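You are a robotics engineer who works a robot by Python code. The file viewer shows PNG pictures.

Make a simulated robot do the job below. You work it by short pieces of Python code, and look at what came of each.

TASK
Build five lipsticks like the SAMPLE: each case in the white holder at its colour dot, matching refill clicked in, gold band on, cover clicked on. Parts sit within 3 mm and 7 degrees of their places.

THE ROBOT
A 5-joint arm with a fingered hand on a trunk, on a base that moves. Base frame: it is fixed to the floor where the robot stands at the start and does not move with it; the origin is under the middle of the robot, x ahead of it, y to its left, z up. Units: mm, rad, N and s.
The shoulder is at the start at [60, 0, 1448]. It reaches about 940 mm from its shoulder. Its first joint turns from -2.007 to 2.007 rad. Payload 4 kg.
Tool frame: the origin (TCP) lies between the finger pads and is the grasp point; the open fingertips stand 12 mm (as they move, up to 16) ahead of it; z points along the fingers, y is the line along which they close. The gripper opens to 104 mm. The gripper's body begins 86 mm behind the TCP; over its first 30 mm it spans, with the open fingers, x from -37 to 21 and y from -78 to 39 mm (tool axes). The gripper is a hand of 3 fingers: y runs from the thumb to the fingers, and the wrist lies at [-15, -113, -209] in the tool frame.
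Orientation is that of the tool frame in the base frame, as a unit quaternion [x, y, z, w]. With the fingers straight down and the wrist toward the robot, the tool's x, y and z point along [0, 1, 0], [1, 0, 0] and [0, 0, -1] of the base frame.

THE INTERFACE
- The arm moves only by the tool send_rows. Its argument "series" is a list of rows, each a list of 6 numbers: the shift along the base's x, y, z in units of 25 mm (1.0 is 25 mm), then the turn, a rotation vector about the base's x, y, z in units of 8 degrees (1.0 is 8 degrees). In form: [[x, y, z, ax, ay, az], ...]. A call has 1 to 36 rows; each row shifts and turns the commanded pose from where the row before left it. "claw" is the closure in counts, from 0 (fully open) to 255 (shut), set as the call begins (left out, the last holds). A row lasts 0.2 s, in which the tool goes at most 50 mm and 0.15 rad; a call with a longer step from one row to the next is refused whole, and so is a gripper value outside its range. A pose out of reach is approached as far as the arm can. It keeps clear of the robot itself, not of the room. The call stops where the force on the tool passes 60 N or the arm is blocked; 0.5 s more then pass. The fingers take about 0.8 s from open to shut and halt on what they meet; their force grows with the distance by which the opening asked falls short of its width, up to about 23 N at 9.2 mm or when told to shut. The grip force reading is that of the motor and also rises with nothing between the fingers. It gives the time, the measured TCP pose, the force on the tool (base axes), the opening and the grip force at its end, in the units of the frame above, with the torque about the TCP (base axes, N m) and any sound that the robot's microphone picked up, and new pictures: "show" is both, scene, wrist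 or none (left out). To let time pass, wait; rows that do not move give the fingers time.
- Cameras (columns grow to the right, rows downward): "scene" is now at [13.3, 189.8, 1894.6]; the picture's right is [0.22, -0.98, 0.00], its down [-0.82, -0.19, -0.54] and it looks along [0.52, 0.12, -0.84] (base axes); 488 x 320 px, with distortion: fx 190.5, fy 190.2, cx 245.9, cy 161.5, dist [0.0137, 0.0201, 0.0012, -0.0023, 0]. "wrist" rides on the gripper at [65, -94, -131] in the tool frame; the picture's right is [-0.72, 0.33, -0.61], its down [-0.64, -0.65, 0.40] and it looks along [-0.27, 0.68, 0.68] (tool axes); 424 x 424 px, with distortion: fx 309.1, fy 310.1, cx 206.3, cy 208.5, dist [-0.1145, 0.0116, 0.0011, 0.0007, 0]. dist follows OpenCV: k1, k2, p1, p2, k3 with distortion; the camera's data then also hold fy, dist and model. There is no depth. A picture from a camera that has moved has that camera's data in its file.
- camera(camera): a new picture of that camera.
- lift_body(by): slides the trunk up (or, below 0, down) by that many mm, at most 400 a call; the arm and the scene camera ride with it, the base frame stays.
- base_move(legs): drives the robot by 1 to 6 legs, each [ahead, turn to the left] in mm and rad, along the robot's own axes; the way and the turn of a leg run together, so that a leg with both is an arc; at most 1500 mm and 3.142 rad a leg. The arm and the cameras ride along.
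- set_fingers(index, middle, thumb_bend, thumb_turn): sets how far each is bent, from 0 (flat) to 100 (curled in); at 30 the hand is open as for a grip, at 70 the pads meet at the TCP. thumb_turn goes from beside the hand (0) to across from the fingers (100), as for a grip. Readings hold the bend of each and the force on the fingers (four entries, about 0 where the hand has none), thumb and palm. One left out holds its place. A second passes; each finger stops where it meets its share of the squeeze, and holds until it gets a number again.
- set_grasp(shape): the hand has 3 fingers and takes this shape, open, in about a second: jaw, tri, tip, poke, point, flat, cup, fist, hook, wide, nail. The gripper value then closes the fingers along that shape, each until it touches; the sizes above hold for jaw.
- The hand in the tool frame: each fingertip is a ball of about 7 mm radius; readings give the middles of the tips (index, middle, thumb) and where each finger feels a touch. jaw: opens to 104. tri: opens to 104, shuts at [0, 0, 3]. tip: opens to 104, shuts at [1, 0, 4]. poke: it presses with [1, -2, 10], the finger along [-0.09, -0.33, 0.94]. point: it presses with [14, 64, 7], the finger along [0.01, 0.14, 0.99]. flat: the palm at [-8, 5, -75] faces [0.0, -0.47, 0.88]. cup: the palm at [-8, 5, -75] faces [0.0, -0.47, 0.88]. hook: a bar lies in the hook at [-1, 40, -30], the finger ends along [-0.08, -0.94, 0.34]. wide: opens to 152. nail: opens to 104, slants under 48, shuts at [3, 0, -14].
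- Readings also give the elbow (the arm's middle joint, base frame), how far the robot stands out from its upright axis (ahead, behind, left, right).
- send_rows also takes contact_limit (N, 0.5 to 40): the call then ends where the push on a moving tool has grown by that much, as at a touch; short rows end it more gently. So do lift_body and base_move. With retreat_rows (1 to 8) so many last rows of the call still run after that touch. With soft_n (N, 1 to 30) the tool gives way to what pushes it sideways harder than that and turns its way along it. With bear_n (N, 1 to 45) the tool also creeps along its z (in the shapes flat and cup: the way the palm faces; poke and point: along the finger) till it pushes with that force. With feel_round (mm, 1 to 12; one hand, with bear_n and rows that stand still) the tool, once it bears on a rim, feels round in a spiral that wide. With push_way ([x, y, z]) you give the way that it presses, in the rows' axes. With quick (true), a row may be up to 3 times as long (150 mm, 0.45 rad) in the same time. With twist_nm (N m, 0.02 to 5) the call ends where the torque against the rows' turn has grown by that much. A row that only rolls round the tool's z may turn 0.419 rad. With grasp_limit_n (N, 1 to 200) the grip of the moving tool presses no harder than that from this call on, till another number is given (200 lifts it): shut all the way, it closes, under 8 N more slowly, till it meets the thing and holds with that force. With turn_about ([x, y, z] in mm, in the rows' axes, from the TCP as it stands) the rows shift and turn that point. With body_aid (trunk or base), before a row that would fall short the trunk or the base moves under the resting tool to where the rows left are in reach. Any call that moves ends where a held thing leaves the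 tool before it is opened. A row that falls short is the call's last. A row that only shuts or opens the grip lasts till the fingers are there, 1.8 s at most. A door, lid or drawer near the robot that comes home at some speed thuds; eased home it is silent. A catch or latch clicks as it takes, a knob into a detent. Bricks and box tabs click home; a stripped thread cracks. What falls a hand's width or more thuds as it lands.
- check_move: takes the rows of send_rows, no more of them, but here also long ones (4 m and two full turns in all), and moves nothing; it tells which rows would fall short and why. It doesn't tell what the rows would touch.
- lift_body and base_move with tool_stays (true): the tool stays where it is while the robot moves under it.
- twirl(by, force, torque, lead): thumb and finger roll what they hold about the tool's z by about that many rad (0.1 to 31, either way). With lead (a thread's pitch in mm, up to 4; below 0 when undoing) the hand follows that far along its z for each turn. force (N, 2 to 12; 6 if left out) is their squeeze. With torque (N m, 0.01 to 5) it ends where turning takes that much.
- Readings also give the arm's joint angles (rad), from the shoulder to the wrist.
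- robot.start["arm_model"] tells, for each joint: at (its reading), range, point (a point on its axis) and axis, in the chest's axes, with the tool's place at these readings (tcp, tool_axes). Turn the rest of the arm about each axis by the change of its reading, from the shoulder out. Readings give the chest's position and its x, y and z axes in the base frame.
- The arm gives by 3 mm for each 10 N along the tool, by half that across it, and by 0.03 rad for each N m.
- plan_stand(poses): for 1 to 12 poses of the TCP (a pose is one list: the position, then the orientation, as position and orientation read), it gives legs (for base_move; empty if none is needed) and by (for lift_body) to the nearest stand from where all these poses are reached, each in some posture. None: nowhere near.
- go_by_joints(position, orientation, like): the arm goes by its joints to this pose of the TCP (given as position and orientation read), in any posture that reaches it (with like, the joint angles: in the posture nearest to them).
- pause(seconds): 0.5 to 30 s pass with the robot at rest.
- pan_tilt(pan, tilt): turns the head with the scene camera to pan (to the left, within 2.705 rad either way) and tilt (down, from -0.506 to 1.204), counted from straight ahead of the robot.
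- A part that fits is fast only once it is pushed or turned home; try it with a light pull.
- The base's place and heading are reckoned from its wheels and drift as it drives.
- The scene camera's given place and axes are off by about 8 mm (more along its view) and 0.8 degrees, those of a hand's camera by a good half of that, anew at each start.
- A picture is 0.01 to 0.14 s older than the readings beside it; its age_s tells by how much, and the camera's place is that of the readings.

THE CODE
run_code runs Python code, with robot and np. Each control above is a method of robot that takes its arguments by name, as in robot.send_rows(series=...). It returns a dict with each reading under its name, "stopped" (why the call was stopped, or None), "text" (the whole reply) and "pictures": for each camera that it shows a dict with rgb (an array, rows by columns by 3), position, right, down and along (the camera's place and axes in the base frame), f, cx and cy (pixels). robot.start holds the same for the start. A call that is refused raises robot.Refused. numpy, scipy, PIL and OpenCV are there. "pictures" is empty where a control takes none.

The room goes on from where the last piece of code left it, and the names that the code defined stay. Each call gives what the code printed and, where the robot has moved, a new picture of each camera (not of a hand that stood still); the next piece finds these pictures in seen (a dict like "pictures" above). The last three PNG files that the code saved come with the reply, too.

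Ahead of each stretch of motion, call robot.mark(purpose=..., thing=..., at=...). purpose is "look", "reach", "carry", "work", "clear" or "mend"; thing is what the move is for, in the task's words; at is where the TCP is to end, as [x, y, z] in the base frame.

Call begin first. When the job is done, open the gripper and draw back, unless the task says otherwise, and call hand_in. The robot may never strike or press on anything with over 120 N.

Request:
begin()

```text
The code runs in /workdir/runs/start0.
clock: 0.0
position: [136.7, 274.6, 954.9]
orientation: [0.177, 0.953, 0.246, 0.02]
ft_force: [-0.8, 0.4, -1.2]
moment: [0.01, 0.01, -0.01]
gripper_width: 103.6
finger_force: 0.1
shape: jaw
bend: [30.0, 30.0, 30.0, 97.0]
finger forces: [0.0, 0.1, 0.0, 0.0, 0.0, 0.0]
fingertips: [[5.8, 58.8, 3.1], [-10.9, 59.6, 5.3], [0.6, -59.1, 2.0]]
joint angles: [-1.237, 1.763, 0.0, 2.232, 0.0, -1.997, 0.054]
elbow: [167.2, 308.7, 1346.5]
trunk travel left (down, up): [-961.0, 29.0]
robot x, y, heading: [-0.1, -0.6, -0.002]
stands out: [286.0, 286.0, 390.0, 326.0]
chest position: [-0.1, 0.5, 1448.1]
chest axes: [[1.0, 0.0, 0.0], [0.0, 1.0, -0.0002], [0.0, 0.0002, 1.0]]
head pan, tilt: [0.222, 1.004]
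at 0 s; pictures: scene, wrist
```

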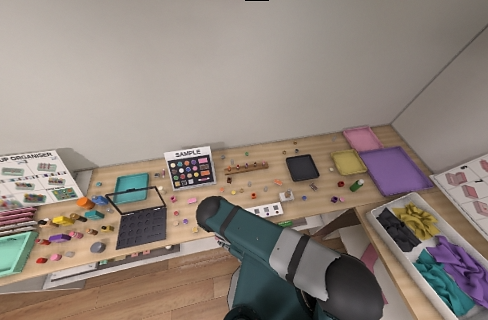

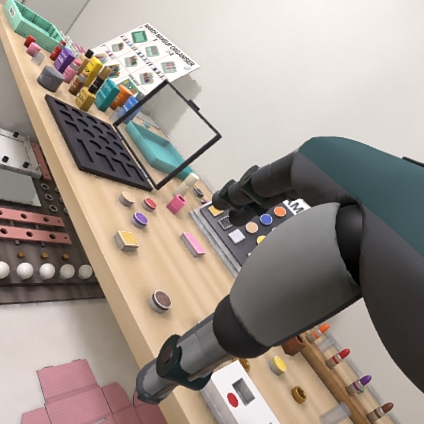

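```python
import numpy as np, cv2, json
from PIL import Image
s=robot.start
for k,v in s.items():
    if k not in('pictures',): print(k, ':', v)
for k,p in s['pictures'].items():
    print(k,{a:b for a,b in p.items() if a!='rgb'})
def save(img,name,scale=3,box=None):
    if box is not None:
        x0,y0,x1,y1=box; img=img[y0:y1,x0:x1]
    im=cv2.resize(np.ascontiguousarray(img),None,fx=scale,fy=scale,interpolation=cv2.INTER_CUBIC)
    Image.fromarray(im).save(name)
save(s['pictures']['scene']['rgb'],'a.png',7,(190,130,390,240))
save(s['pictures']['wrist']['rgb'],'b.png',3)
```

```text
stopped : None
text : clock: 0.0
position: [136.7, 274.6, 954.9]
orientation: [0.177, 0.953, 0.246, 0.02]
ft_force: [-0.8, 0.4, -1.2]
moment: [0.01, 0.01, -0.01]
gripper_width: 103.6
finger_force: 0.1
shape: jaw
bend: [30.0, 30.0, 30.0, 97.0]
finger forces: [0.0, 0.1, 0.0, 0.0, 0.0, 0.0]
fingertips: [[5.8, 58.8, 3.1], [-10.9, 59.6, 5.3], [0.6, -59.1, 2.0]]
joint angles: [-1.237, 1.763, 0.0, 2.232, 0.0, -1.997, 0.054]
elbow: [167.2, 308.7, 1346.5]
trunk travel left (down, up): [-961.0, 29.0]
robot x, y, heading: [-0.1, -0.6, -0.002]
stands out: [286.0, 286.0, 390.0, 326.0]
chest position: [-0.1, 0.5, 1448.1]
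chest axes: [[1.0, 0.0, 0.0], [0.0, 1.0, -0.0002], [0.0, 0.0002, 1.0]]
head pan, tilt: [0.222, 1.004]
clock : 0.0
position : [136.7, 274.6, 954.9]
orientation : [0.177, 0.953, 0.246, 0.02]
ft_force : [-0.8, 0.4, -1.2]
moment : [0.01, 0.01, -0.01]
gripper_width : 103.6
finger_force : 0.1
shape : jaw
bend : [30.0, 30.0, 30.0, 97.0]
finger forces : [0.0, 0.1, 0.0, 0.0, 0.0, 0.0]
fingertips : [[5.8, 58.8, 3.1], [-10.9, 59.6, 5.3], [0.6, -59.1, 2.0]]
joint angles : [-1.237, 1.763, 0.0, 2.232, 0.0, -1.997, 0.054]
elbow : [167.2, 308.7, 1346.5]
trunk travel left (down, up) : [-961.0, 29.0]
robot x, y, heading : [-0.1, -0.6, -0.002]
stands out : [286.0, 286.0, 390.0, 326.0]
chest position : [-0.1, 0.5, 1448.1]
chest axes : [[1.0, 0.0, 0.0], [0.0, 1.0, -0.0002], [0.0, 0.0002, 1.0]]
head pan, tilt : [0.222, 1.004]
arm_model : {'at': [-1.23691, 1.76243, 0.0, 2.23158, 0.0, -1.99666, 0.05376], 'range': [[-1.95477, 1.95477], [-0.31416, 2.70526], [0.0, 0.0], [0.03491, 2.56563], [0.0, 0.0], [-2.00713, 2.00713], [-3.00197, 3.00197]], 'point': [[60.0, -0.3, -99.9], [60.0, -0.3, 0.1], [92.8, 94.2, -19.3], [166.8, 307.8, -101.2], [146.9, 250.3, -204.1], [87.4, 78.8, -362.8], [108.3, 139.0, -391.7]], 'axis': [[0.0, 0.0002, -1.0], [-0.9448, 0.3276, 0.0001], [0.0, 0.0, 0.0], [-0.9448, 0.3276, 0.0001], [0.0, 0.0, 0.0], [-0.9448, 0.3276, 0.0001], [0.2983, 0.8602, -0.4136]], 'slides': [False, False, False, False, False, False, False], 'tcp': [136.9, 273.4, -491.5], 'tool_axes': [[-0.9361, 0.3482, 0.049], [0.3282, 0.8153, 0.4771], [0.1262, 0.4627, -0.8775]]}
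scene {'position': array([  13.3,  189.8, 1894.6]), 'right': array([ 2.205e-01, -9.754e-01,  2.000e-04]), 'down': array([-0.8226, -0.1861, -0.5373]), 'along': array([ 0.5241,  0.1183, -0.8434]), 'f': 190.5, 'cx': 245.9, 'cy': 161.5, 'fy': 190.2, 'dist': array([ 0.0137,  0.0201,  0.0012, -0.0023,  0.    ]), 'model': 'radial', 'age_s': 0.09}
wrist {'position': array([  28.2,  159.3, 1028.6]), 'right': array([ 0.7027, -0.2686,  0.6588]), 'down': array([ 0.4369, -0.568 , -0.6976]), 'along': array([ 0.5615,  0.778 , -0.2818]), 'f': 309.1, 'cx': 206.3, 'cy': 208.5, 'fy': 310.1, 'dist': array([-0.1145,  0.0116,  0.0011,  0.0007,  0.    ]), 'model': 'radial', 'age_s': 0.093}
at 0 s; pictures: a.png, b.png
```

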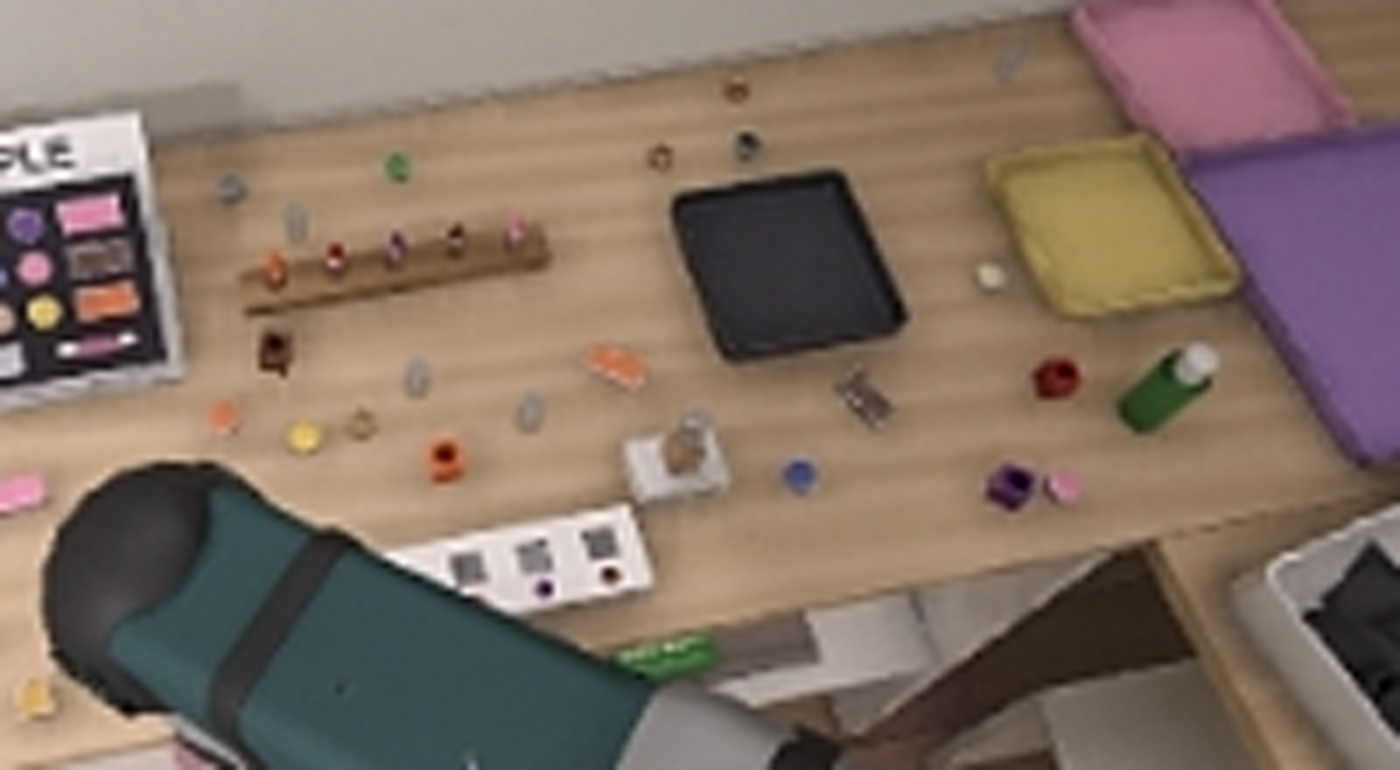

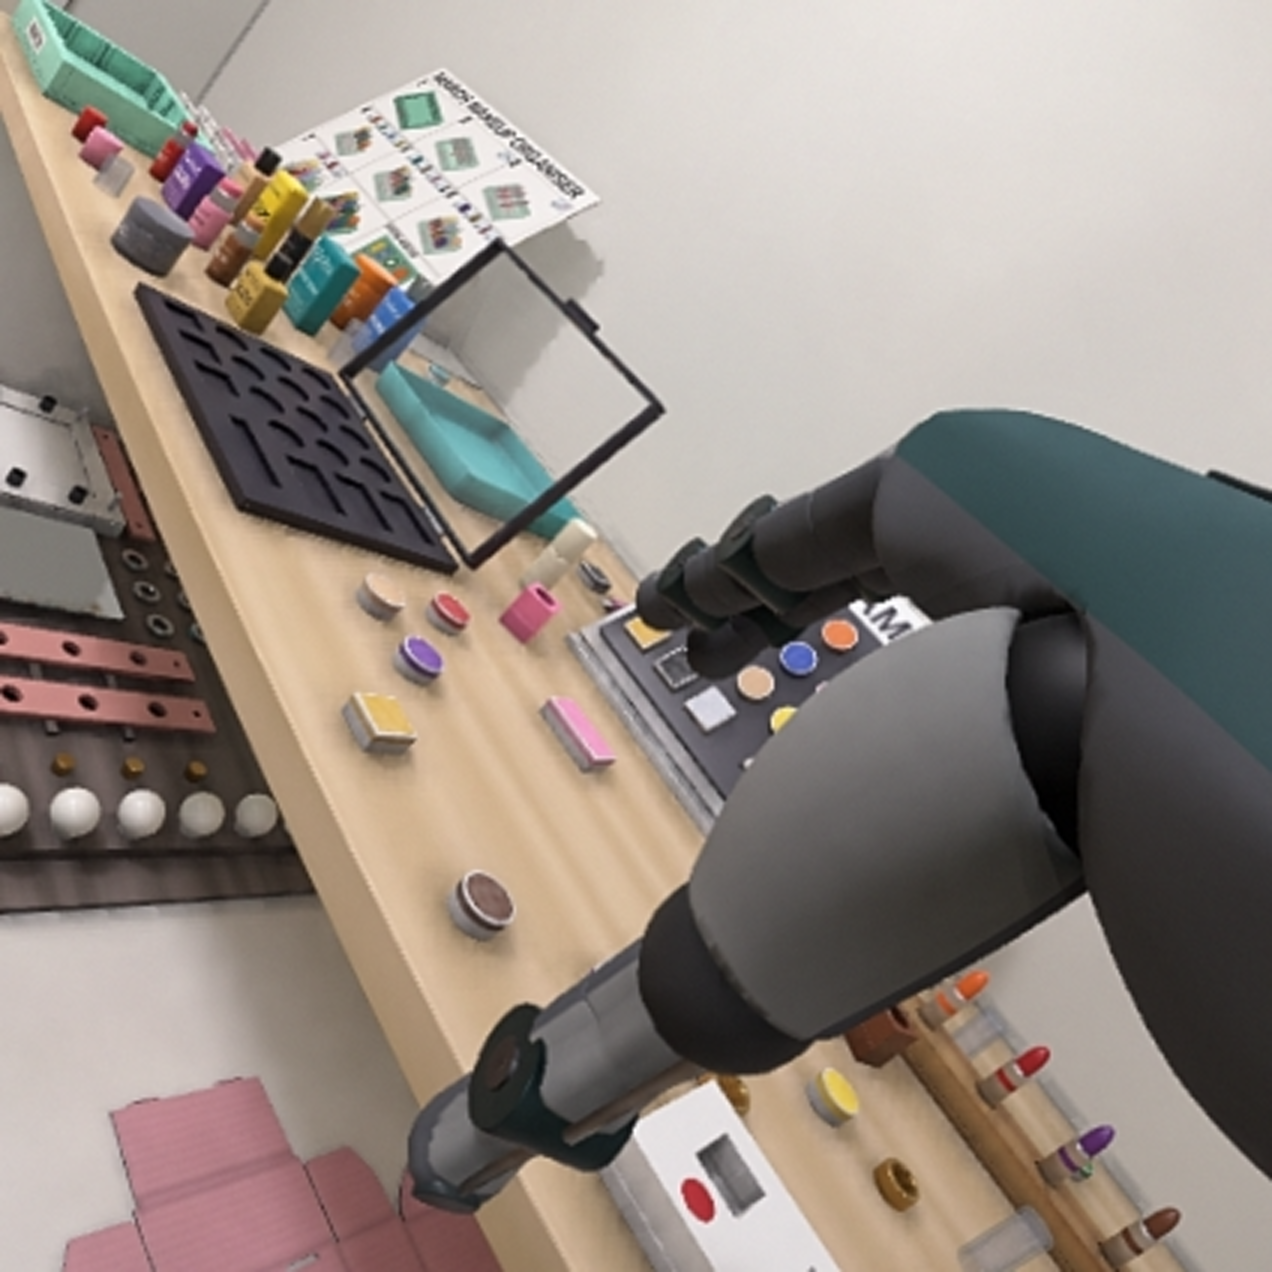

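```python
from scipy.spatial.transform import Rotation as Rot
from scipy.optimize import least_squares
def Kof(p): return np.array([[p['f'],0,p['cx']],[0,p.get('fy',p['f']),p['cy']],[0,0,1.]])
def Rof(p):
    R=np.array([p['right'],p['down'],p['along']]).T
    U,_,Vt=np.linalg.svd(R); return U@Vt
def ray(p,uv):
    n=cv2.undistortPointsIter(np.array([[uv]],float),Kof(p),np.array(p['dist']),None,None,(3,100,1e-9))[0,0]
    d=Rof(p)@np.array([n[0],n[1],1.]); return d/np.linalg.norm(d)
def onz(p,uv,z):
    d=ray(p,uv); o=np.array(p['position']); return o+d*(z-o[2])/d[2]
def proj(p,X):
    X=np.atleast_2d(np.array(X,float)); c=(X-np.array(p['position']))@Rof(p)
    x=c[:,0]/c[:,2]; y=c[:,1]/c[:,2]; k1,k2,p1,p2,k3=p['dist']; r2=x*x+y*y
    g=1+k1*r2+k2*r2*r2+k3*r2**3
    xd=x*g+2*p1*x*y+p2*(r2+2*x*x); yd=y*g+p1*(r2+2*y*y)+2*p2*x*y
    return np.stack([p['f']*xd+p['cx'],p.get('fy',p['f'])*yd+p['cy']],1)
def tri(obs):
    A=np.zeros((3,3));b=np.zeros(3)
    for p,uv in obs:
        d=ray(p,uv);M=np.eye(3)-np.outer(d,d);A+=M;b+=M@np.array(p['position'])
    X=np.linalg.solve(A,b)
    return X,[float(np.linalg.norm(np.cross(X-np.array(p['position']),ray(p,uv)))) for p,uv in obs]
S0=s['pictures']['scene'];W0=s['pictures']['wrist']
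def sc(u,v): return (190+(u+.5)/7-.5,130+(v+.5)/7-.5)
def wc(u,v): return ((u+.5)/3-.5,(v+.5)/3-.5)
for n,a,b in [('yellow pan',(304,434),(836,1092)),('gold sq',(35,697),(385,714)),('band',(361,422),(898,1176)),('orange tip',(272,258),(985,977)),('red tip',(336,250),(1046,1052)),('purple tip',(398,238),(1111,1131))]:
    print(n,tri([(S0,sc(*a)),(W0,wc(*b))]))
save(S0['rgb'],'a.png',7,(60,130,260,280))
save(S0['rgb'],'b.png',3)
```

```text
yellow pan (array([462.43653122, 361.32049671, 806.55538456]), [10.94031137872249, 10.940311378722617])
gold sq (array([207.53969736, 517.40918864, 798.51219735]), [10.482815233759327, 10.482815233759435])
band (array([482.2595431 , 315.75487907, 808.52344006]), [9.662540156023436, 9.66254015602354])
orange tip (array([596.10558187, 421.88507742, 867.97963684]), [11.898075052800142, 11.898075052799994])
red tip (array([614.42844374, 368.56660705, 869.82211954]), [10.47660552472631, 10.47660552472641])
purple tip (array([637.48796833, 317.33798055, 870.79889877]), [9.681815026840292, 9.681815026840331])
at 0 s; pictures: a.png, b.png
```

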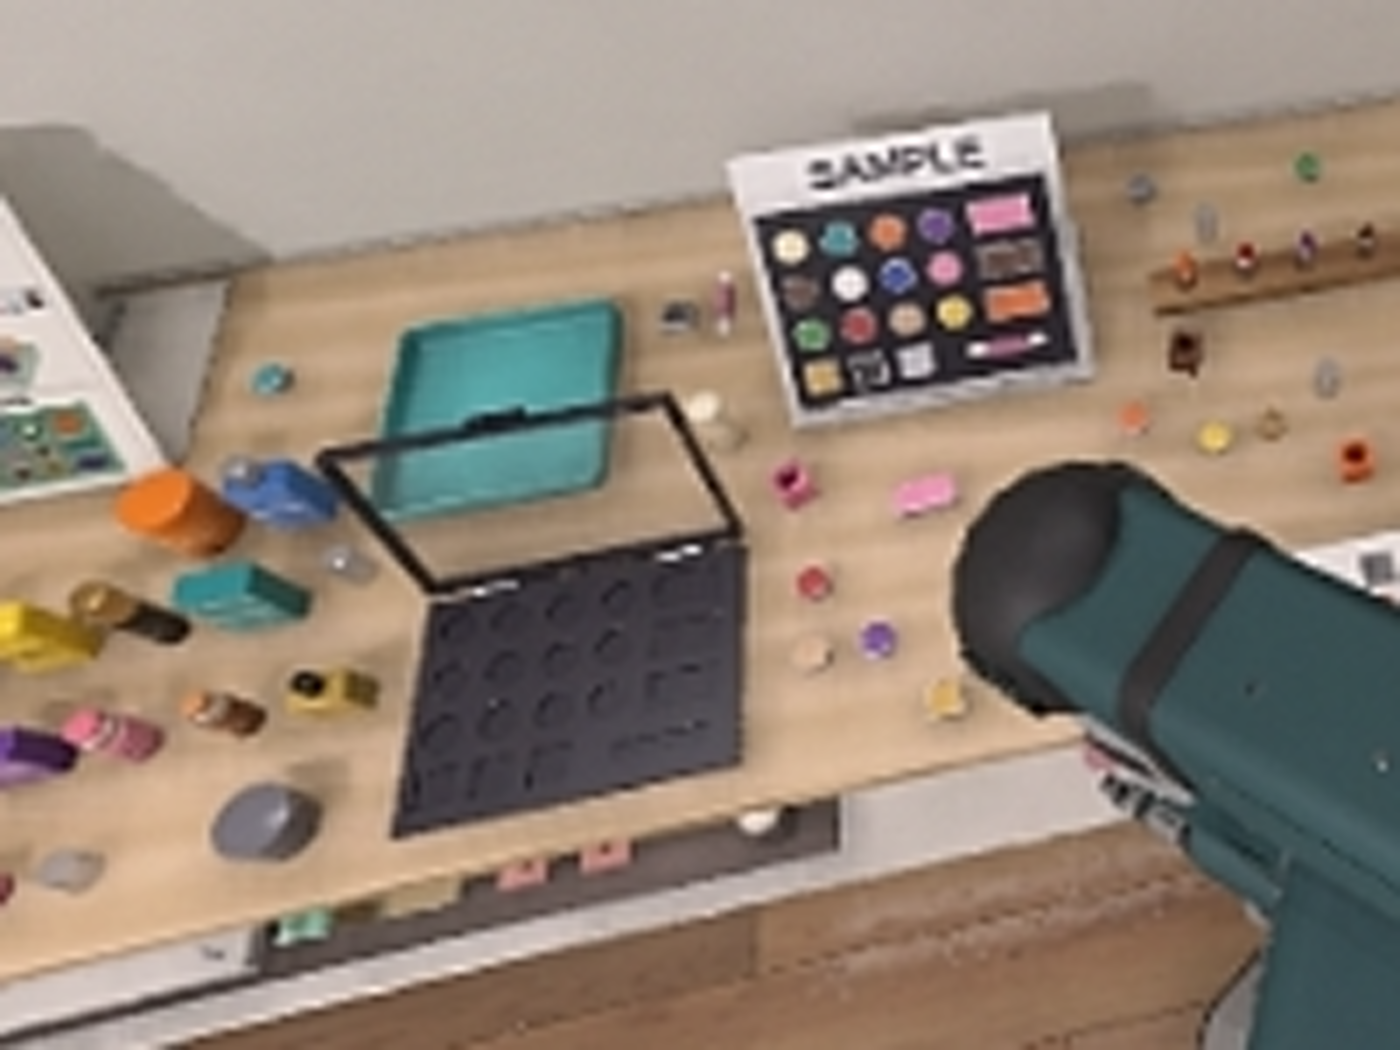

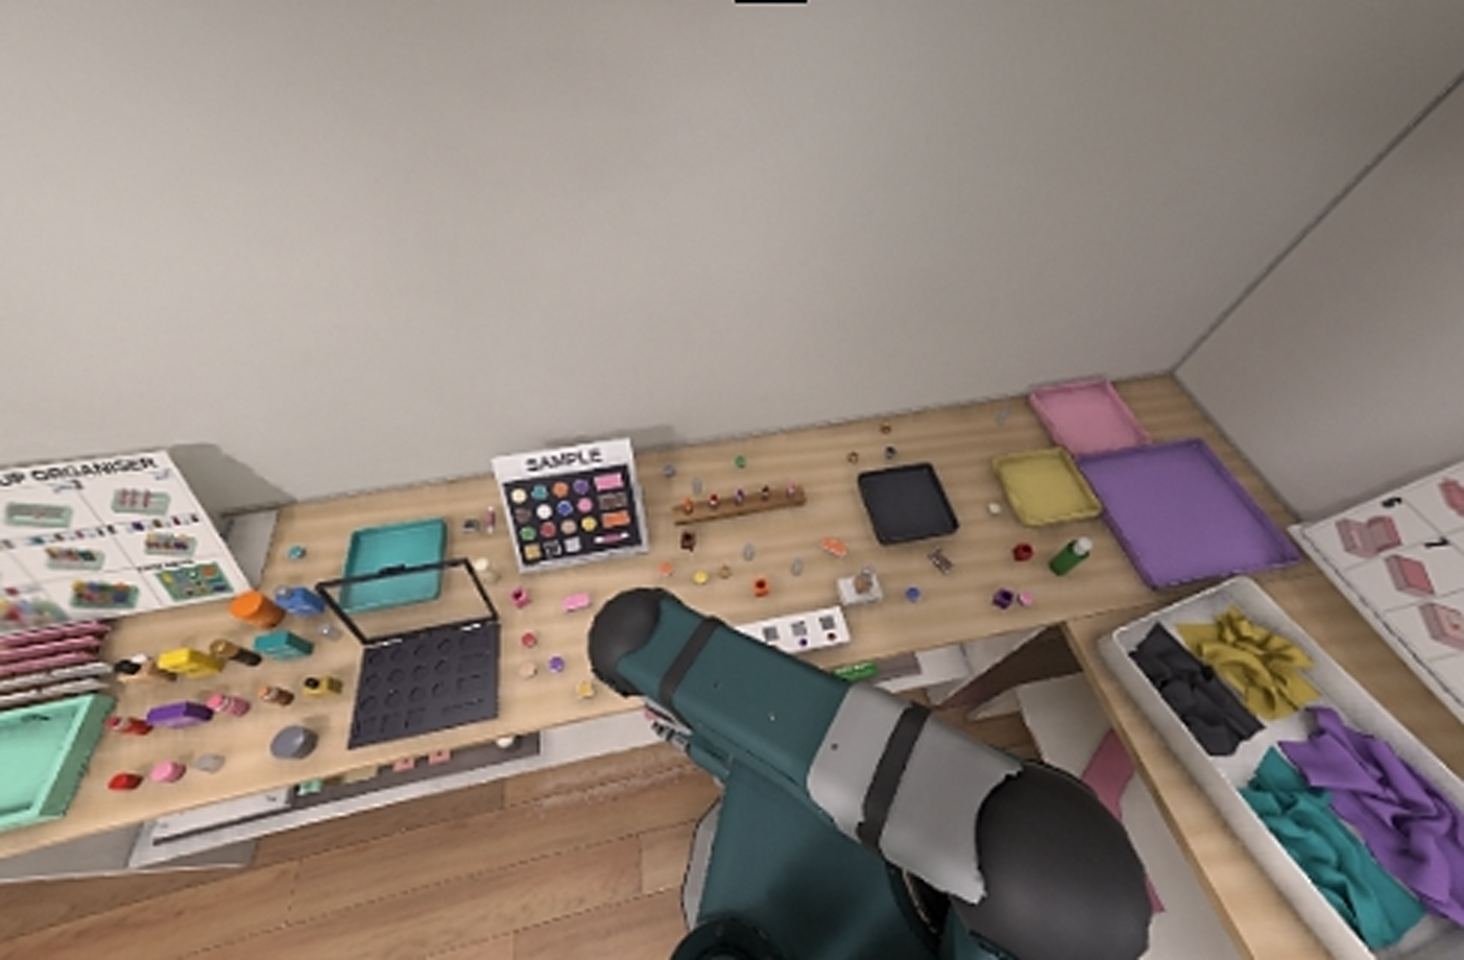

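```python
def topdown(p,z,xr,yr,res=1.0,grid=100):
    xs=np.arange(xr[1],xr[0],-res); ys=np.arange(yr[1],yr[0],-res)
    Y,X=np.meshgrid(ys,xs)
    P=np.stack([X.ravel(),Y.ravel(),np.full(X.size,z)],1)
    uv=proj(p,P).astype(np.float32)
    c=(P-np.array(p['position']))@Rof(p)
    bad=(c[:,2]<1)|(np.hypot(c[:,0],c[:,1])>1.9*c[:,2])
    uv[bad]=-10
    im=cv2.remap(np.ascontiguousarray(p['rgb']),uv[:,0].reshape(X.shape),uv[:,1].reshape(X.shape),cv2.INTER_CUBIC)
    if grid:
        for gx in np.arange(np.ceil(xr[0]/grid)*grid,xr[1],grid):
            r=int((xr[1]-gx)/res); cv2.line(im,(0,r),(12,r),(0,0,255),1); cv2.putText(im,str(int(gx)),(14,r+4),0,0.4,(0,0,255),1)
            for gy in np.arange(np.ceil(yr[0]/grid)*grid,yr[1],grid):
                cv2.drawMarker(im,(int((yr[1]-gy)/res),r),(0,0,255),cv2.MARKER_CROSS,5,1)
        for gy in np.arange(np.ceil(yr[0]/grid)*grid,yr[1],grid):
            c_=int((yr[1]-gy)/res); cv2.line(im,(c_,0),(c_,12),(0,0,255),1); cv2.putText(im,str(int(gy)),(c_-10,24),0,0.4,(0,0,255),1)
    return im
Image.fromarray(topdown(S0,790,(-500,1200),(-1000,1100),1.4)).save('a.png')
Image.fromarray(topdown(W0,790,(0,900),(100,1000),1.0)).save('b.png')
```

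```text
at 0 s; pictures: a.png, b.png
```

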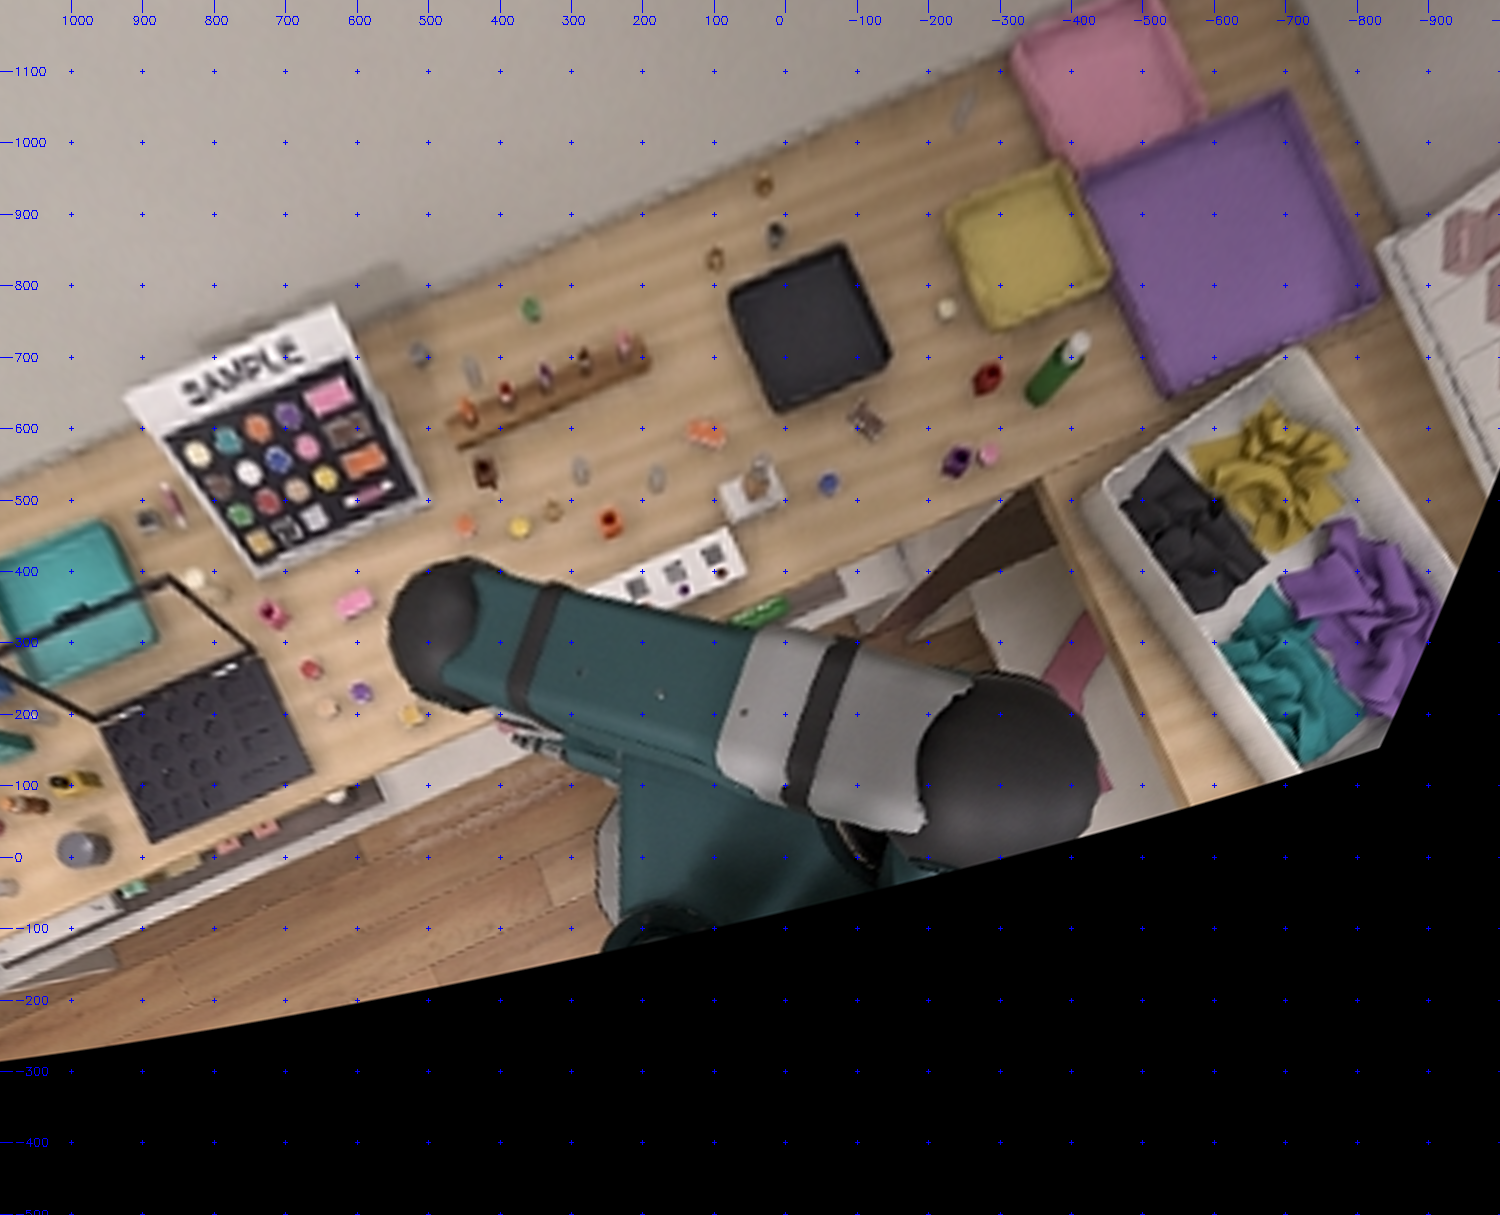

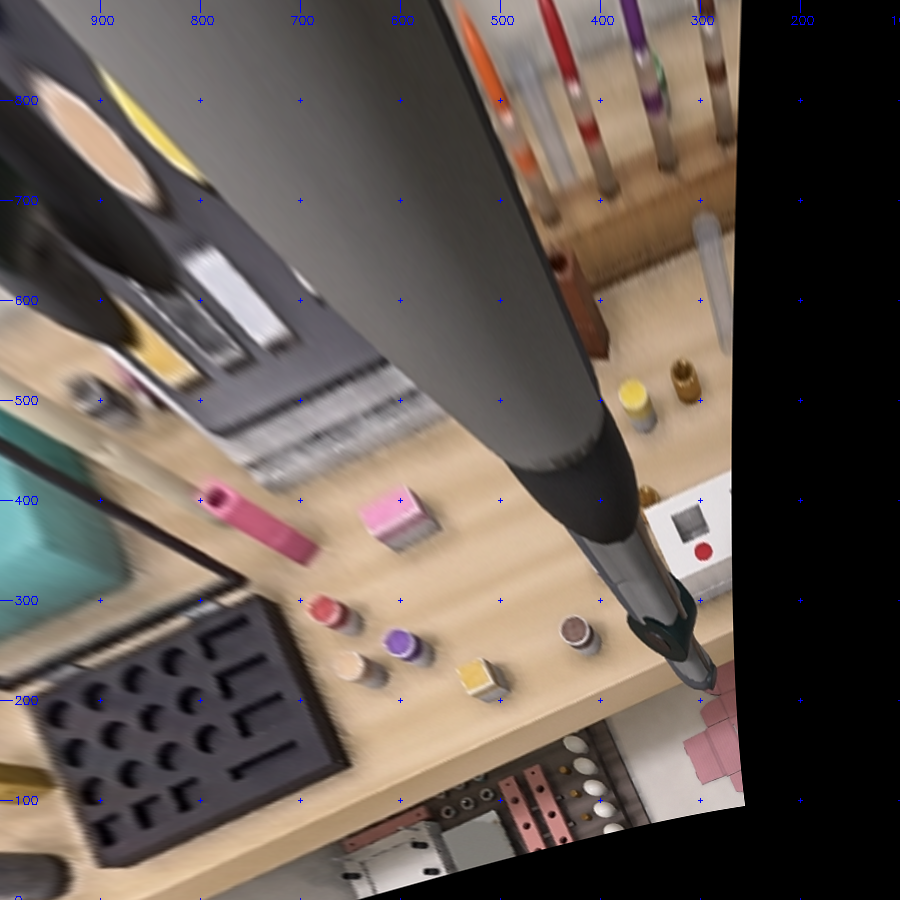

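```python
AM=s['arm_model']
A_T=np.array(AM['tool_axes']).T@np.array(AM['axis'][6]) if False else np.array(AM['tool_axes'])@np.array(AM['axis'][6])
W_T=np.array(AM['tool_axes'])@(np.array(AM['point'][5])-np.array(AM['tcp']))
print(A_T,W_T)
A_T/=np.linalg.norm(A_T)
RD=np.array([[0,1,0],[1,0,0],[0,0,-1.]]).T
def Rz(a): return Rot.from_rotvec([0,0,a]).as_matrix()
def Rq(q): return Rot.from_quat(q).as_matrix()
def R0of(th,ph):
    # th: tilt about the closing axis, ph: fingers pitched forward (deg)
    return Rot.from_rotvec([np.radians(th),0,0]).as_matrix()@Rot.from_rotvec([0,-np.radians(ph),0]).as_matrix()@RD
ST=dict(s)
def shoulder(r=None):
    r=r or ST
    c=np.array(r['chest position']);ax=np.array(r['chest axes']);return c+ax[0]*60
def ori(P,th=0,ph=0,S=None):
    S=shoulder() if S is None else S
    R0=R0of(th,ph);a=R0@A_T;w=R0@W_T
    az0=np.arctan2(a[1],a[0]); lat=np.array([-np.sin(az0),np.cos(az0),0])@w
    d=np.array(P[:2])-S[:2];r=np.linalg.norm(d)
    az=np.arctan2(d[1],d[0])+np.arcsin(lat/r)
    return Rz(az-az0)@R0
def tilts(R):
    g=R.T@np.array([0,0,1.])
    f=lambda x:(R0of(*x).T@np.array([0,0,1.])-g)
    return least_squares(f,[0,0]).x
def yawof(R,th=None,ph=None):
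    if th is None: th,ph=tilts(R)
    M=R@R0of(th,ph).T; return np.degrees(np.arctan2(M[1,0],M[0,0]))
def fk(q):
    R=np.array(AM['tool_axes']).T;p=np.array(AM['tcp']);el=np.array(AM['point'][3])
    for i in range(6,-1,-1):
        ax=np.array(AM['axis'][i])
        if np.linalg.norm(ax)<.5: continue
        Ri=Rot.from_rotvec(ax/np.linalg.norm(ax)*(q[i]-AM['at'][i])).as_matrix();o=np.array(AM['point'][i])
        p=o+Ri@(p-o);R=Ri@R
    return p,R
def ik(P,R,chest,head=0.,q0=None):
    Pc=Rz(-head)@(np.array(P)-chest);Rc=Rz(-head)@R
    def f(x):
        q=[x[0],x[1],0,x[2],0,x[3],x[4]];p,Rr=fk(q)
        return np.r_[p-Pc,200*Rot.from_matrix(Rr@Rc.T).as_rotvec()]
    x0=[-np.arctan2(Pc[1],Pc[0]-60),0.8,1.8,0,0]
    o=least_squares(f,x0);return o.x,np.linalg.norm(o.fun)
R=Rq(ST['orientation']);print(tilts(R),yawof(R)); print(Rot.from_matrix(ori(ST['position'],*tilts(R))@R.T).as_rotvec())
for zc in (1448,1250,1150,1050,1000):
    for r in (330,380,500,700,790):
        P=np.array([60+r,0,830.]);x,e=ik(P,ori(P),np.array([0,0,zc]));print(zc,r,x.round(2),round(e,1))
```

```text
[1.6610000e-05 6.0189456e-01 7.9859400e-01] [ -15.11647 -113.50051 -209.22257]
[ 2.80528621 28.44473588] 69.66791383898611
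[ 1.27979733e-07  1.02787480e-07 -4.11968291e-04]
1448 330 [ 0.05  1.67  1.91 -1.09  0.  ] 0.2
1448 380 [ 0.04  1.64  1.81 -0.95  0.  ] 0.2
1448 500 [ 0.03  1.62  1.48 -0.61  0.  ] 0.2
1448 700 [0.02 2.08 0.21 0.17 0.  ] 14.9
1448 790 [0.02 2.05 0.21 0.08 0.01] 82.8
1250 330 [ 0.05  1.06  2.46 -1.03  0.  ] 0.3
1250 380 [ 0.04  1.03  2.34 -0.87  0.  ] 0.2
1250 500 [ 0.03  1.05  1.99 -0.54  0.  ] 0.2
1250 700 [0.02 1.33 1.15 0.02 0.  ] 0.1
1250 790 [0.02 1.77 0.21 0.49 0.  ] 8.0
1150 330 [ 0.05  0.66  2.65 -0.81  0.  ] 0.3
1150 380 [ 0.04  0.66  2.51 -0.67  0.  ] 0.2
1150 500 [ 0.03  0.75  2.13 -0.39  0.  ] 0.2
1150 700 [0.02 1.09 1.31 0.1  0.  ] 0.1
1150 790 [0.02 1.43 0.6  0.47 0.  ] 0.1
1050 330 [ 0.05  0.19  2.73 -0.42  0.  ] 0.3
1050 380 [ 0.04  0.27  2.57 -0.35  0.  ] 0.2
1050 500 [ 0.03  0.47  2.18 -0.16  0.  ] 0.2
1050 700 [0.02 0.89 1.36 0.24 0.  ] 0.2
1050 790 [0.02 1.22 0.71 0.56 0.  ] 0.1
1000 330 [ 0.05 -0.04  2.72 -0.19  0.  ] 0.3
1000 380 [ 0.04  0.09  2.57 -0.16  0.  ] 0.2
1000 500 [ 0.03  0.35  2.18 -0.03  0.  ] 0.2
1000 700 [0.02 0.81 1.36 0.33 0.  ] 0.2
1000 790 [0.02 1.15 0.7  0.64 0.  ] 0.1
at 0 s; pictures: none, as the robot has not moved
```

```python
R=Rq(s['orientation']);P=np.array(s['position'])
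CAM_P=R.T@(W0['position']-P); CAM_R=R.T@Rof(W0)
print(CAM_P,CAM_R.T)
def wcam(P,R,cp=None,cr=None):
    d={k:W0[k] for k in('f','fy','cx','cy','dist')}
    Rc=R@(CAM_R if cr is None else cr)
    d.update(position=np.array(P)+R@(CAM_P if cp is None else cp),right=Rc[:,0],down=Rc[:,1],along=Rc[:,2]);return d
HANDPOLY=np.array([(1272,495),(1000,408),(930,412),(890,455),(780,500),(760,495),(690,540),(636,595),(650,625),(700,680),(880,590),(960,610),(830,660),(730,780),(690,880),(640,940),(540,1010),(500,1010),(410,1140),(420,1200),(470,1210),(540,1150),(600,1170),(640,1120),(720,1075),(800,1050),(1085,895),(1150,1060),(1272,1180)])/3
uu,vv=np.meshgrid(np.arange(424),np.arange(424))
NRM=cv2.undistortPointsIter(np.stack([uu,vv],-1).reshape(-1,1,2).astype(float),Kof(W0),np.array(W0['dist']),None,None,(3,50,1e-9))[:,0]
NRM=np.c_[NRM,np.ones(len(NRM))]
def preview(P,R,src=S0,z=790):
    c=wcam(P,R);d=NRM@Rof(c).T;X=c['position']+d*((z-c['position'][2])/np.minimum(d[:,2],-1e-3))[:,None]
    uv=proj(src,X).astype(np.float32)
    im=cv2.remap(np.ascontiguousarray(src['rgb']),uv[:,0].reshape(424,424),uv[:,1].reshape(424,424),cv2.INTER_LINEAR)
    cv2.polylines(im,[HANDPOLY.astype(np.int32)],True,(0,255,0),1)
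    for h in [(345,295),(362,248),(378,203),(394,157),(410,110)]:
        u=proj(c,[h[0],h[1],812])[0];cv2.circle(im,(int(u[0]),int(u[1])),6,(255,0,0),1)
    return im
ims=[]
for P,ph in [((330,290,960),10),((380,240,960),0),((400,200,950),0),((300,220,960),10),((370,120,950),0),((420,260,930),0)]:
    ims.append(preview(np.array(P),ori(P,0,ph)))
Image.fromarray(np.vstack([np.hstack(ims[:3]),np.hstack(ims[3:])])).save('a.png')
```

```text
[  65.21071653  -94.58812599 -131.5244421 ] [[-0.71912811  0.32420477 -0.61461047]
 [-0.64040407 -0.6525078   0.40511257]
 [-0.2696987   0.68492689  0.67685875]]
at 0 s; pictures: a.png
```

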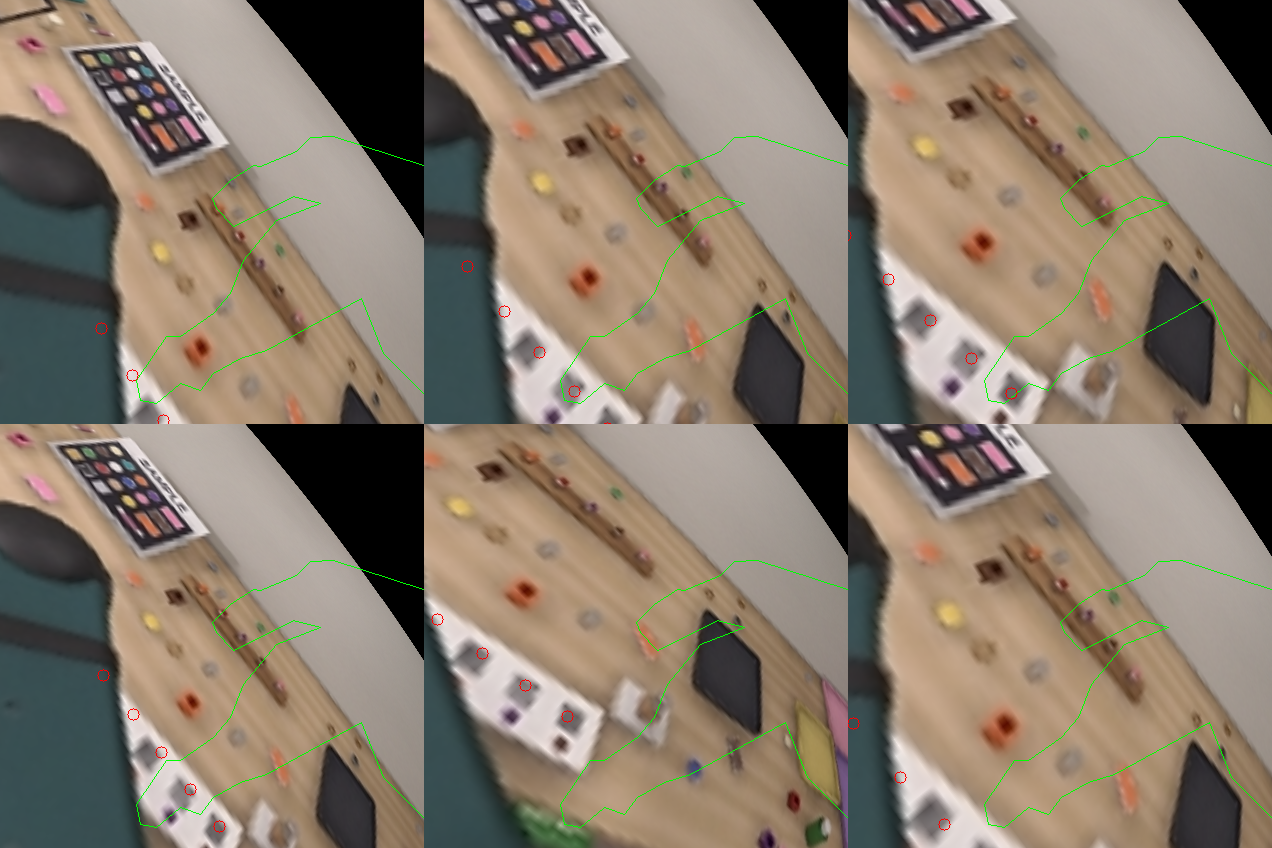

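```python
PICS=[dict(cam='scene',p=S0,r=dict(s),tag='start'),dict(cam='wrist',p=W0,r=dict(s),tag='start')]
LOG=[]
def upd(r,tag=''):
    global ST
    ST={k:v for k,v in r.items() if k!='pictures'}; LOG.append((tag,ST))
    for k,p in (r.get('pictures') or {}).items(): PICS.append(dict(cam=k,p=p,r=ST,tag=tag))
    return r
def brief(r=None):
    r=r or ST
    R=Rq(r['orientation']);t=tilts(R)
    print('t',r['clock'],'P',r['position'],'th,ph',t.round(1),'yaw',round(yawof(R,*t),1),'F',r['ft_force'],'M',r['moment'],'w',r['gripper_width'],'gf',r['finger_force'],'stop',r['stopped'])
    ex=[l for l in r['text'].split('\n') if l.split(':')[0] not in('clock','position','orientation','ft_force','moment','gripper_width','finger_force','shape','bend','finger forces','fingertips','joint angles','elbow','trunk travel left (down, up)','robot x, y, heading','stands out','chest position','chest axes','head pan, tilt')]
    if ex: print('   ',ex)
def cur():
    R=Rq(ST['orientation']);return np.r_[ST['position'],tilts(R)]
def path(wps,blend=40,cyl=True):
    S=shoulder()
    def toc(w):
        w=np.array(w,float)
        if not cyl: return w
        d=w[:2]-S[:2];return np.r_[np.hypot(*d),np.arctan2(d[1],d[0])*500,w[2:]]
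    def frc(c):
        if not cyl: return c
        return np.r_[S[0]+c[0]*np.cos(c[1]/500),S[1]+c[0]*np.sin(c[1]/500),c[2:]]
    C=[toc(w) for w in wps];pts=[C[0]]
    for i in range(1,len(C)):
        a=pts[-1];b=C[i]
        if i<len(C)-1:
            l1=np.linalg.norm((b-C[i-1])[:3]);l2=np.linalg.norm((C[i+1]-b)[:3])
            b0=b+(C[i-1]-b)*min(.5,blend/max(l1,1e-6));b1=b+(C[i+1]-b)*min(.5,blend/max(l2,1e-6))
            pts+=[a+(b0-a)*t for t in np.linspace(0,1,40)[1:]]
            pts+=[(1-t)**2*b0+2*t*(1-t)*b+t*t*b1 for t in np.linspace(0,1,20)[1:]]
        else: pts+=[a+(b-a)*t for t in np.linspace(0,1,40)[1:]]
    return np.array([frc(c) for c in pts])
def mkrows(wps,v=36,wmax=0.11,blend=40,cyl=True,ease=True,start=None):
    st=cur() if start is None else np.array(start,float)
    D=path([st]+[np.r_[w,np.zeros(5-len(w))] for w in wps],blend,cyl)
    Rs=[ori(d[:3],d[3],d[4]) for d in D]
    ds=[max(np.linalg.norm(D[i+1,:3]-D[i,:3])/v,Rot.from_matrix(Rs[i+1]@Rs[i].T).magnitude()/wmax,1e-9) for i in range(len(D)-1)]
    sc_=np.r_[0,np.cumsum(ds)];T=sc_[-1]
    if ease and T>1:
        n=int(np.ceil(T+1.4));w=np.ones(n)
        if n>=5: w[0]=.45;w[1]=.85;w[-1]=.35;w[-2]=.75
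        else: w[0]=.6;w[-1]=.5
    else: n=max(1,int(np.ceil(T)));w=np.ones(n)
    u=np.cumsum(w)/w.sum()*T
    K=np.array([[np.interp(x,sc_,D[:,j]) for j in range(5)] for x in u])
    rows=[];p0=D[0,:3];R0=Rs[0]
    for k in K:
        R=ori(k[:3],k[3],k[4])
        rows.append([float(x) for x in np.r_[(k[:3]-p0)/25,Rot.from_matrix(R@R0.T).as_rotvec()/np.radians(8)]]);p0=k[:3];R0=R
    return rows
def go(wps,tag='',show='both',v=36,blend=40,cyl=True,ease=True,hold=0,check=True,**kw):
    rows=mkrows(wps,v=v,blend=blend,cyl=cyl,ease=ease)+[[0.]*6]*hold
    assert len(rows)<=36,len(rows)
    if check:
        c=robot.check_move(series=rows)
        if 'short' in c['text'] and 'no row' not in c['text'].lower(): print('CHECK',c['text'])
    r=upd(robot.send_rows(series=rows,show=show,**kw),tag);brief();return r
rows=mkrows([(380,240,960,0,0)])
print(np.round(rows,2));print(robot.check_move(series=rows)['text'])
```

```text
[[ 0.53  0.14  0.01 -0.21  0.06 -0.27]
 [ 1.05  0.19  0.02 -0.4   0.14 -0.51]
 [ 1.3   0.1   0.03 -0.45  0.2  -0.6 ]
 [ 1.35 -0.05  0.03 -0.43  0.24 -0.6 ]
 [ 1.39 -0.21  0.03 -0.41  0.27 -0.6 ]
 [ 1.38 -0.36  0.03 -0.38  0.3  -0.58]
 [ 1.33 -0.5   0.03 -0.34  0.32 -0.55]
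 [ 0.96 -0.46  0.02 -0.23  0.25 -0.4 ]
 [ 0.44 -0.24  0.01 -0.1   0.12 -0.18]]
would fall short: row 2, 3, 4, 5, 6, 7, 8, 9 (row 2: the arm would meet the robot's body; short by 27.0 mm and 0.087 rad; another posture of the arm reaches the last pose; with body_aid the robot looks for a place from which the rows are in reach)
fingertips at the last pose, as now bent (base frame): [[424.0, 277.0, 958.0], [435.0, 263.0, 957.0], [332.0, 205.0, 959.0]]
at 0 s; pictures: scene, wrist
```

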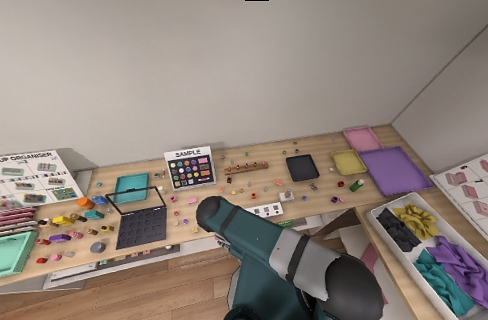

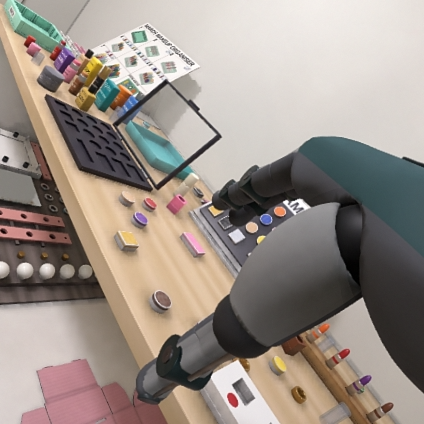

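```python
for via in [(185,370,960,1,14),(200,370,960,1,10),(230,360,960,1,8),(210,400,960,1,8)]:
    rows=mkrows([via,(380,240,960,0,0)],blend=70)
    print(via,len(rows),robot.check_move(series=rows)['text'])
```

```text
(185, 370, 960, 1, 14) 11 would fall short: row 2, 3, 4, 5, 6, 7, 8, 9, 10, 11 (row 2: the arm would meet the robot's body; short by 24.0 mm and 0.052 rad; another posture of the arm reaches the last pose; with body_aid the robot looks for a place from which the rows are in reach)
fingertips at the last pose, as now bent (base frame): [[425.0, 277.0, 958.0], [435.0, 263.0, 957.0], [332.0, 205.0, 959.0]]
(200, 370, 960, 1, 10) 11 would fall short: row 2, 3, 4, 5, 6, 7, 8, 9, 10, 11 (row 2: the arm would meet the robot's body; short by 30.0 mm and 0.087 rad; another posture of the arm reaches the last pose; with body_aid the robot looks for a place from which the rows are in reach)
fingertips at the last pose, as now bent (base frame): [[425.0, 277.0, 958.0], [435.0, 263.0, 957.0], [332.0, 206.0, 959.0]]
(230, 360, 960, 1, 8) 11 would fall short: row 2, 3, 4, 5, 6, 7, 8, 9, 10, 11 (row 2: the arm would meet the robot's body; short by 28.0 mm and 0.087 rad; another posture of the arm reaches the last pose; with body_aid the robot looks for a place from which the rows are in reach)
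fingertips at the last pose, as now bent (base frame): [[425.0, 277.0, 958.0], [435.0, 263.0, 957.0], [332.0, 206.0, 959.0]]
(210, 400, 960, 1, 8) 12 would fall short: row 2, 3, 4, 5, 6, 7, 8, 9, 10, 11, 12 (row 2: the arm would meet the robot's body; short by 25.0 mm and 0.07 rad; another posture of the arm reaches the last pose; with body_aid the robot looks for a place from which the rows are in reach)
fingertips at the last pose, as now bent (base frame): [[424.0, 277.0, 958.0], [435.0, 264.0, 957.0], [331.0, 206.0, 959.0]]
at 0 s; pictures: scene, wrist
```

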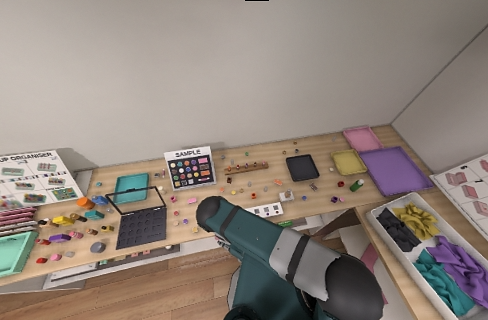

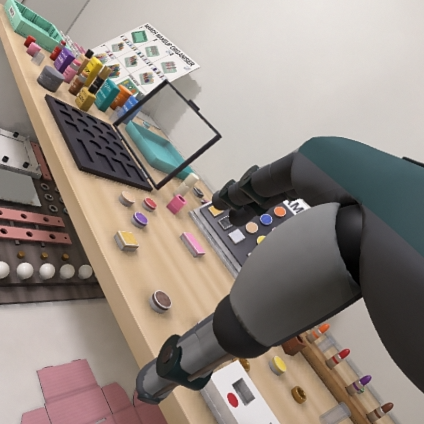

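```python
for wps in [[(175,400,955,2.8,28.4)],[(175,400,955,0,28.4)],[(175,400,955,2.8,20)],[(175,400,930,2.8,28.4)],[(260,360,955,2.8,28.4)],[(380,240,960,2.8,28.4)],[(230,380,960,2,26),(380,240,960,0,0)]]:
    rows=mkrows(wps,blend=70)
    print(wps,len(rows),robot.check_move(series=rows)['text'].split('\n')[0])
```

```text
[(175, 400, 955, 2.8, 28.4)] 6 every row is in reach
[(175, 400, 955, 0, 28.4)] 6 every row is in reach
[(175, 400, 955, 2.8, 20)] 6 every row is in reach
[(175, 400, 930, 2.8, 28.4)] 6 every row is in reach
[(260, 360, 955, 2.8, 28.4)] 6 every row is in reach
[(380, 240, 960, 2.8, 28.4)] 9 would fall short: row 2, 3, 4, 5, 6, 7, 8, 9 (row 2: the arm would meet the robot's body; short by 18.0 mm and 0.052 rad; another posture of the arm reaches the last pose; with body_aid the robot looks for a place from which the rows are in reach)
[(230, 380, 960, 2, 26), (380, 240, 960, 0, 0)] 11 every row is in reach
at 0 s; pictures: scene, wrist
```

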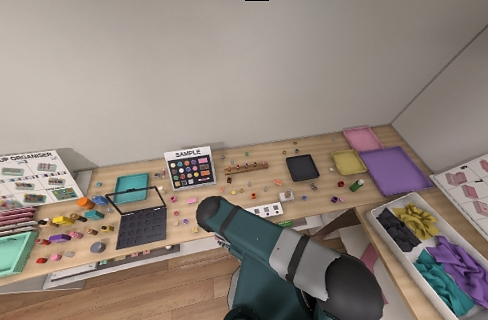

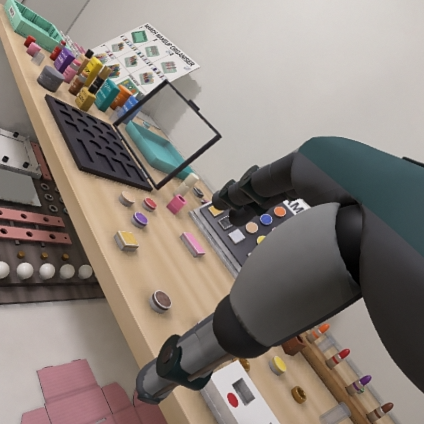

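```python
def go(wps,tag='',show='both',v=36,blend=40,cyl=True,ease=True,hold=0,check=True,**kw):
    rows=mkrows(wps,v=v,blend=blend,cyl=cyl,ease=ease)+[[0.]*6]*hold
    assert len(rows)<=36,len(rows)
    if check:
        c=robot.check_move(series=rows)
        if 'every row is in reach' not in c['text']: raise RuntimeError(c['text'])
    r=upd(robot.send_rows(series=rows,show=show,**kw),tag);brief();return r
robot.mark(purpose='look',thing='white holder and cases',at=[380,240,960])
r=go([(230,380,960,2,26),(380,240,960,0,0)],'look1',blend=70)
print(r['text'])
save(r['pictures']['wrist']['rgb'],'a.png',3)
save(r['pictures']['scene']['rgb'],'b.png',3)
```

```text
t 2.6 P [378.4, 239.3, 960.8] th,ph [0. 0.] yaw 34.8 F [-0.1, 0.3, -0.2] M [0.01, -0.02, -0.03] w 103.7 gf 0.0 stop None
    ["joints allow a turn about the tool's z of: [0.0, 0.0]"]
clock: 2.6
position: [378.4, 239.3, 960.8]
orientation: [0.463, 0.886, 0.0, 0.0]
ft_force: [-0.1, 0.3, -0.2]
moment: [0.01, -0.02, -0.03]
gripper_width: 103.7
finger_force: 0.0
shape: jaw
bend: [30.0, 30.0, 30.0, 97.0]
finger forces: [0.1, 0.1, 0.1, 0.0, 0.0, 0.0]
fingertips: [[5.8, 58.8, 3.1], [-10.9, 59.6, 5.3], [0.6, -59.1, 2.0]]
joint angles: [-0.606, 1.237, 0.0, 2.145, 0.0, -0.885, -0.002]
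elbow: [332.3, 188.5, 1523.0]
joints allow a turn about the tool's z of: [0.0, 0.0]
trunk travel left (down, up): [-961.0, 29.0]
robot x, y, heading: [-0.1, -0.6, -0.002]
stands out: [452.0, 286.0, 326.0, 326.0]
chest position: [0.0, 0.3, 1448.1]
chest axes: [[1.0, 0.0, -0.0001], [0.0, 1.0, 0.0], [0.0001, 0.0, 1.0]]
head pan, tilt: [0.222, 1.004]
at 3 s; pictures: scene, wrist, a.png, b.png
```

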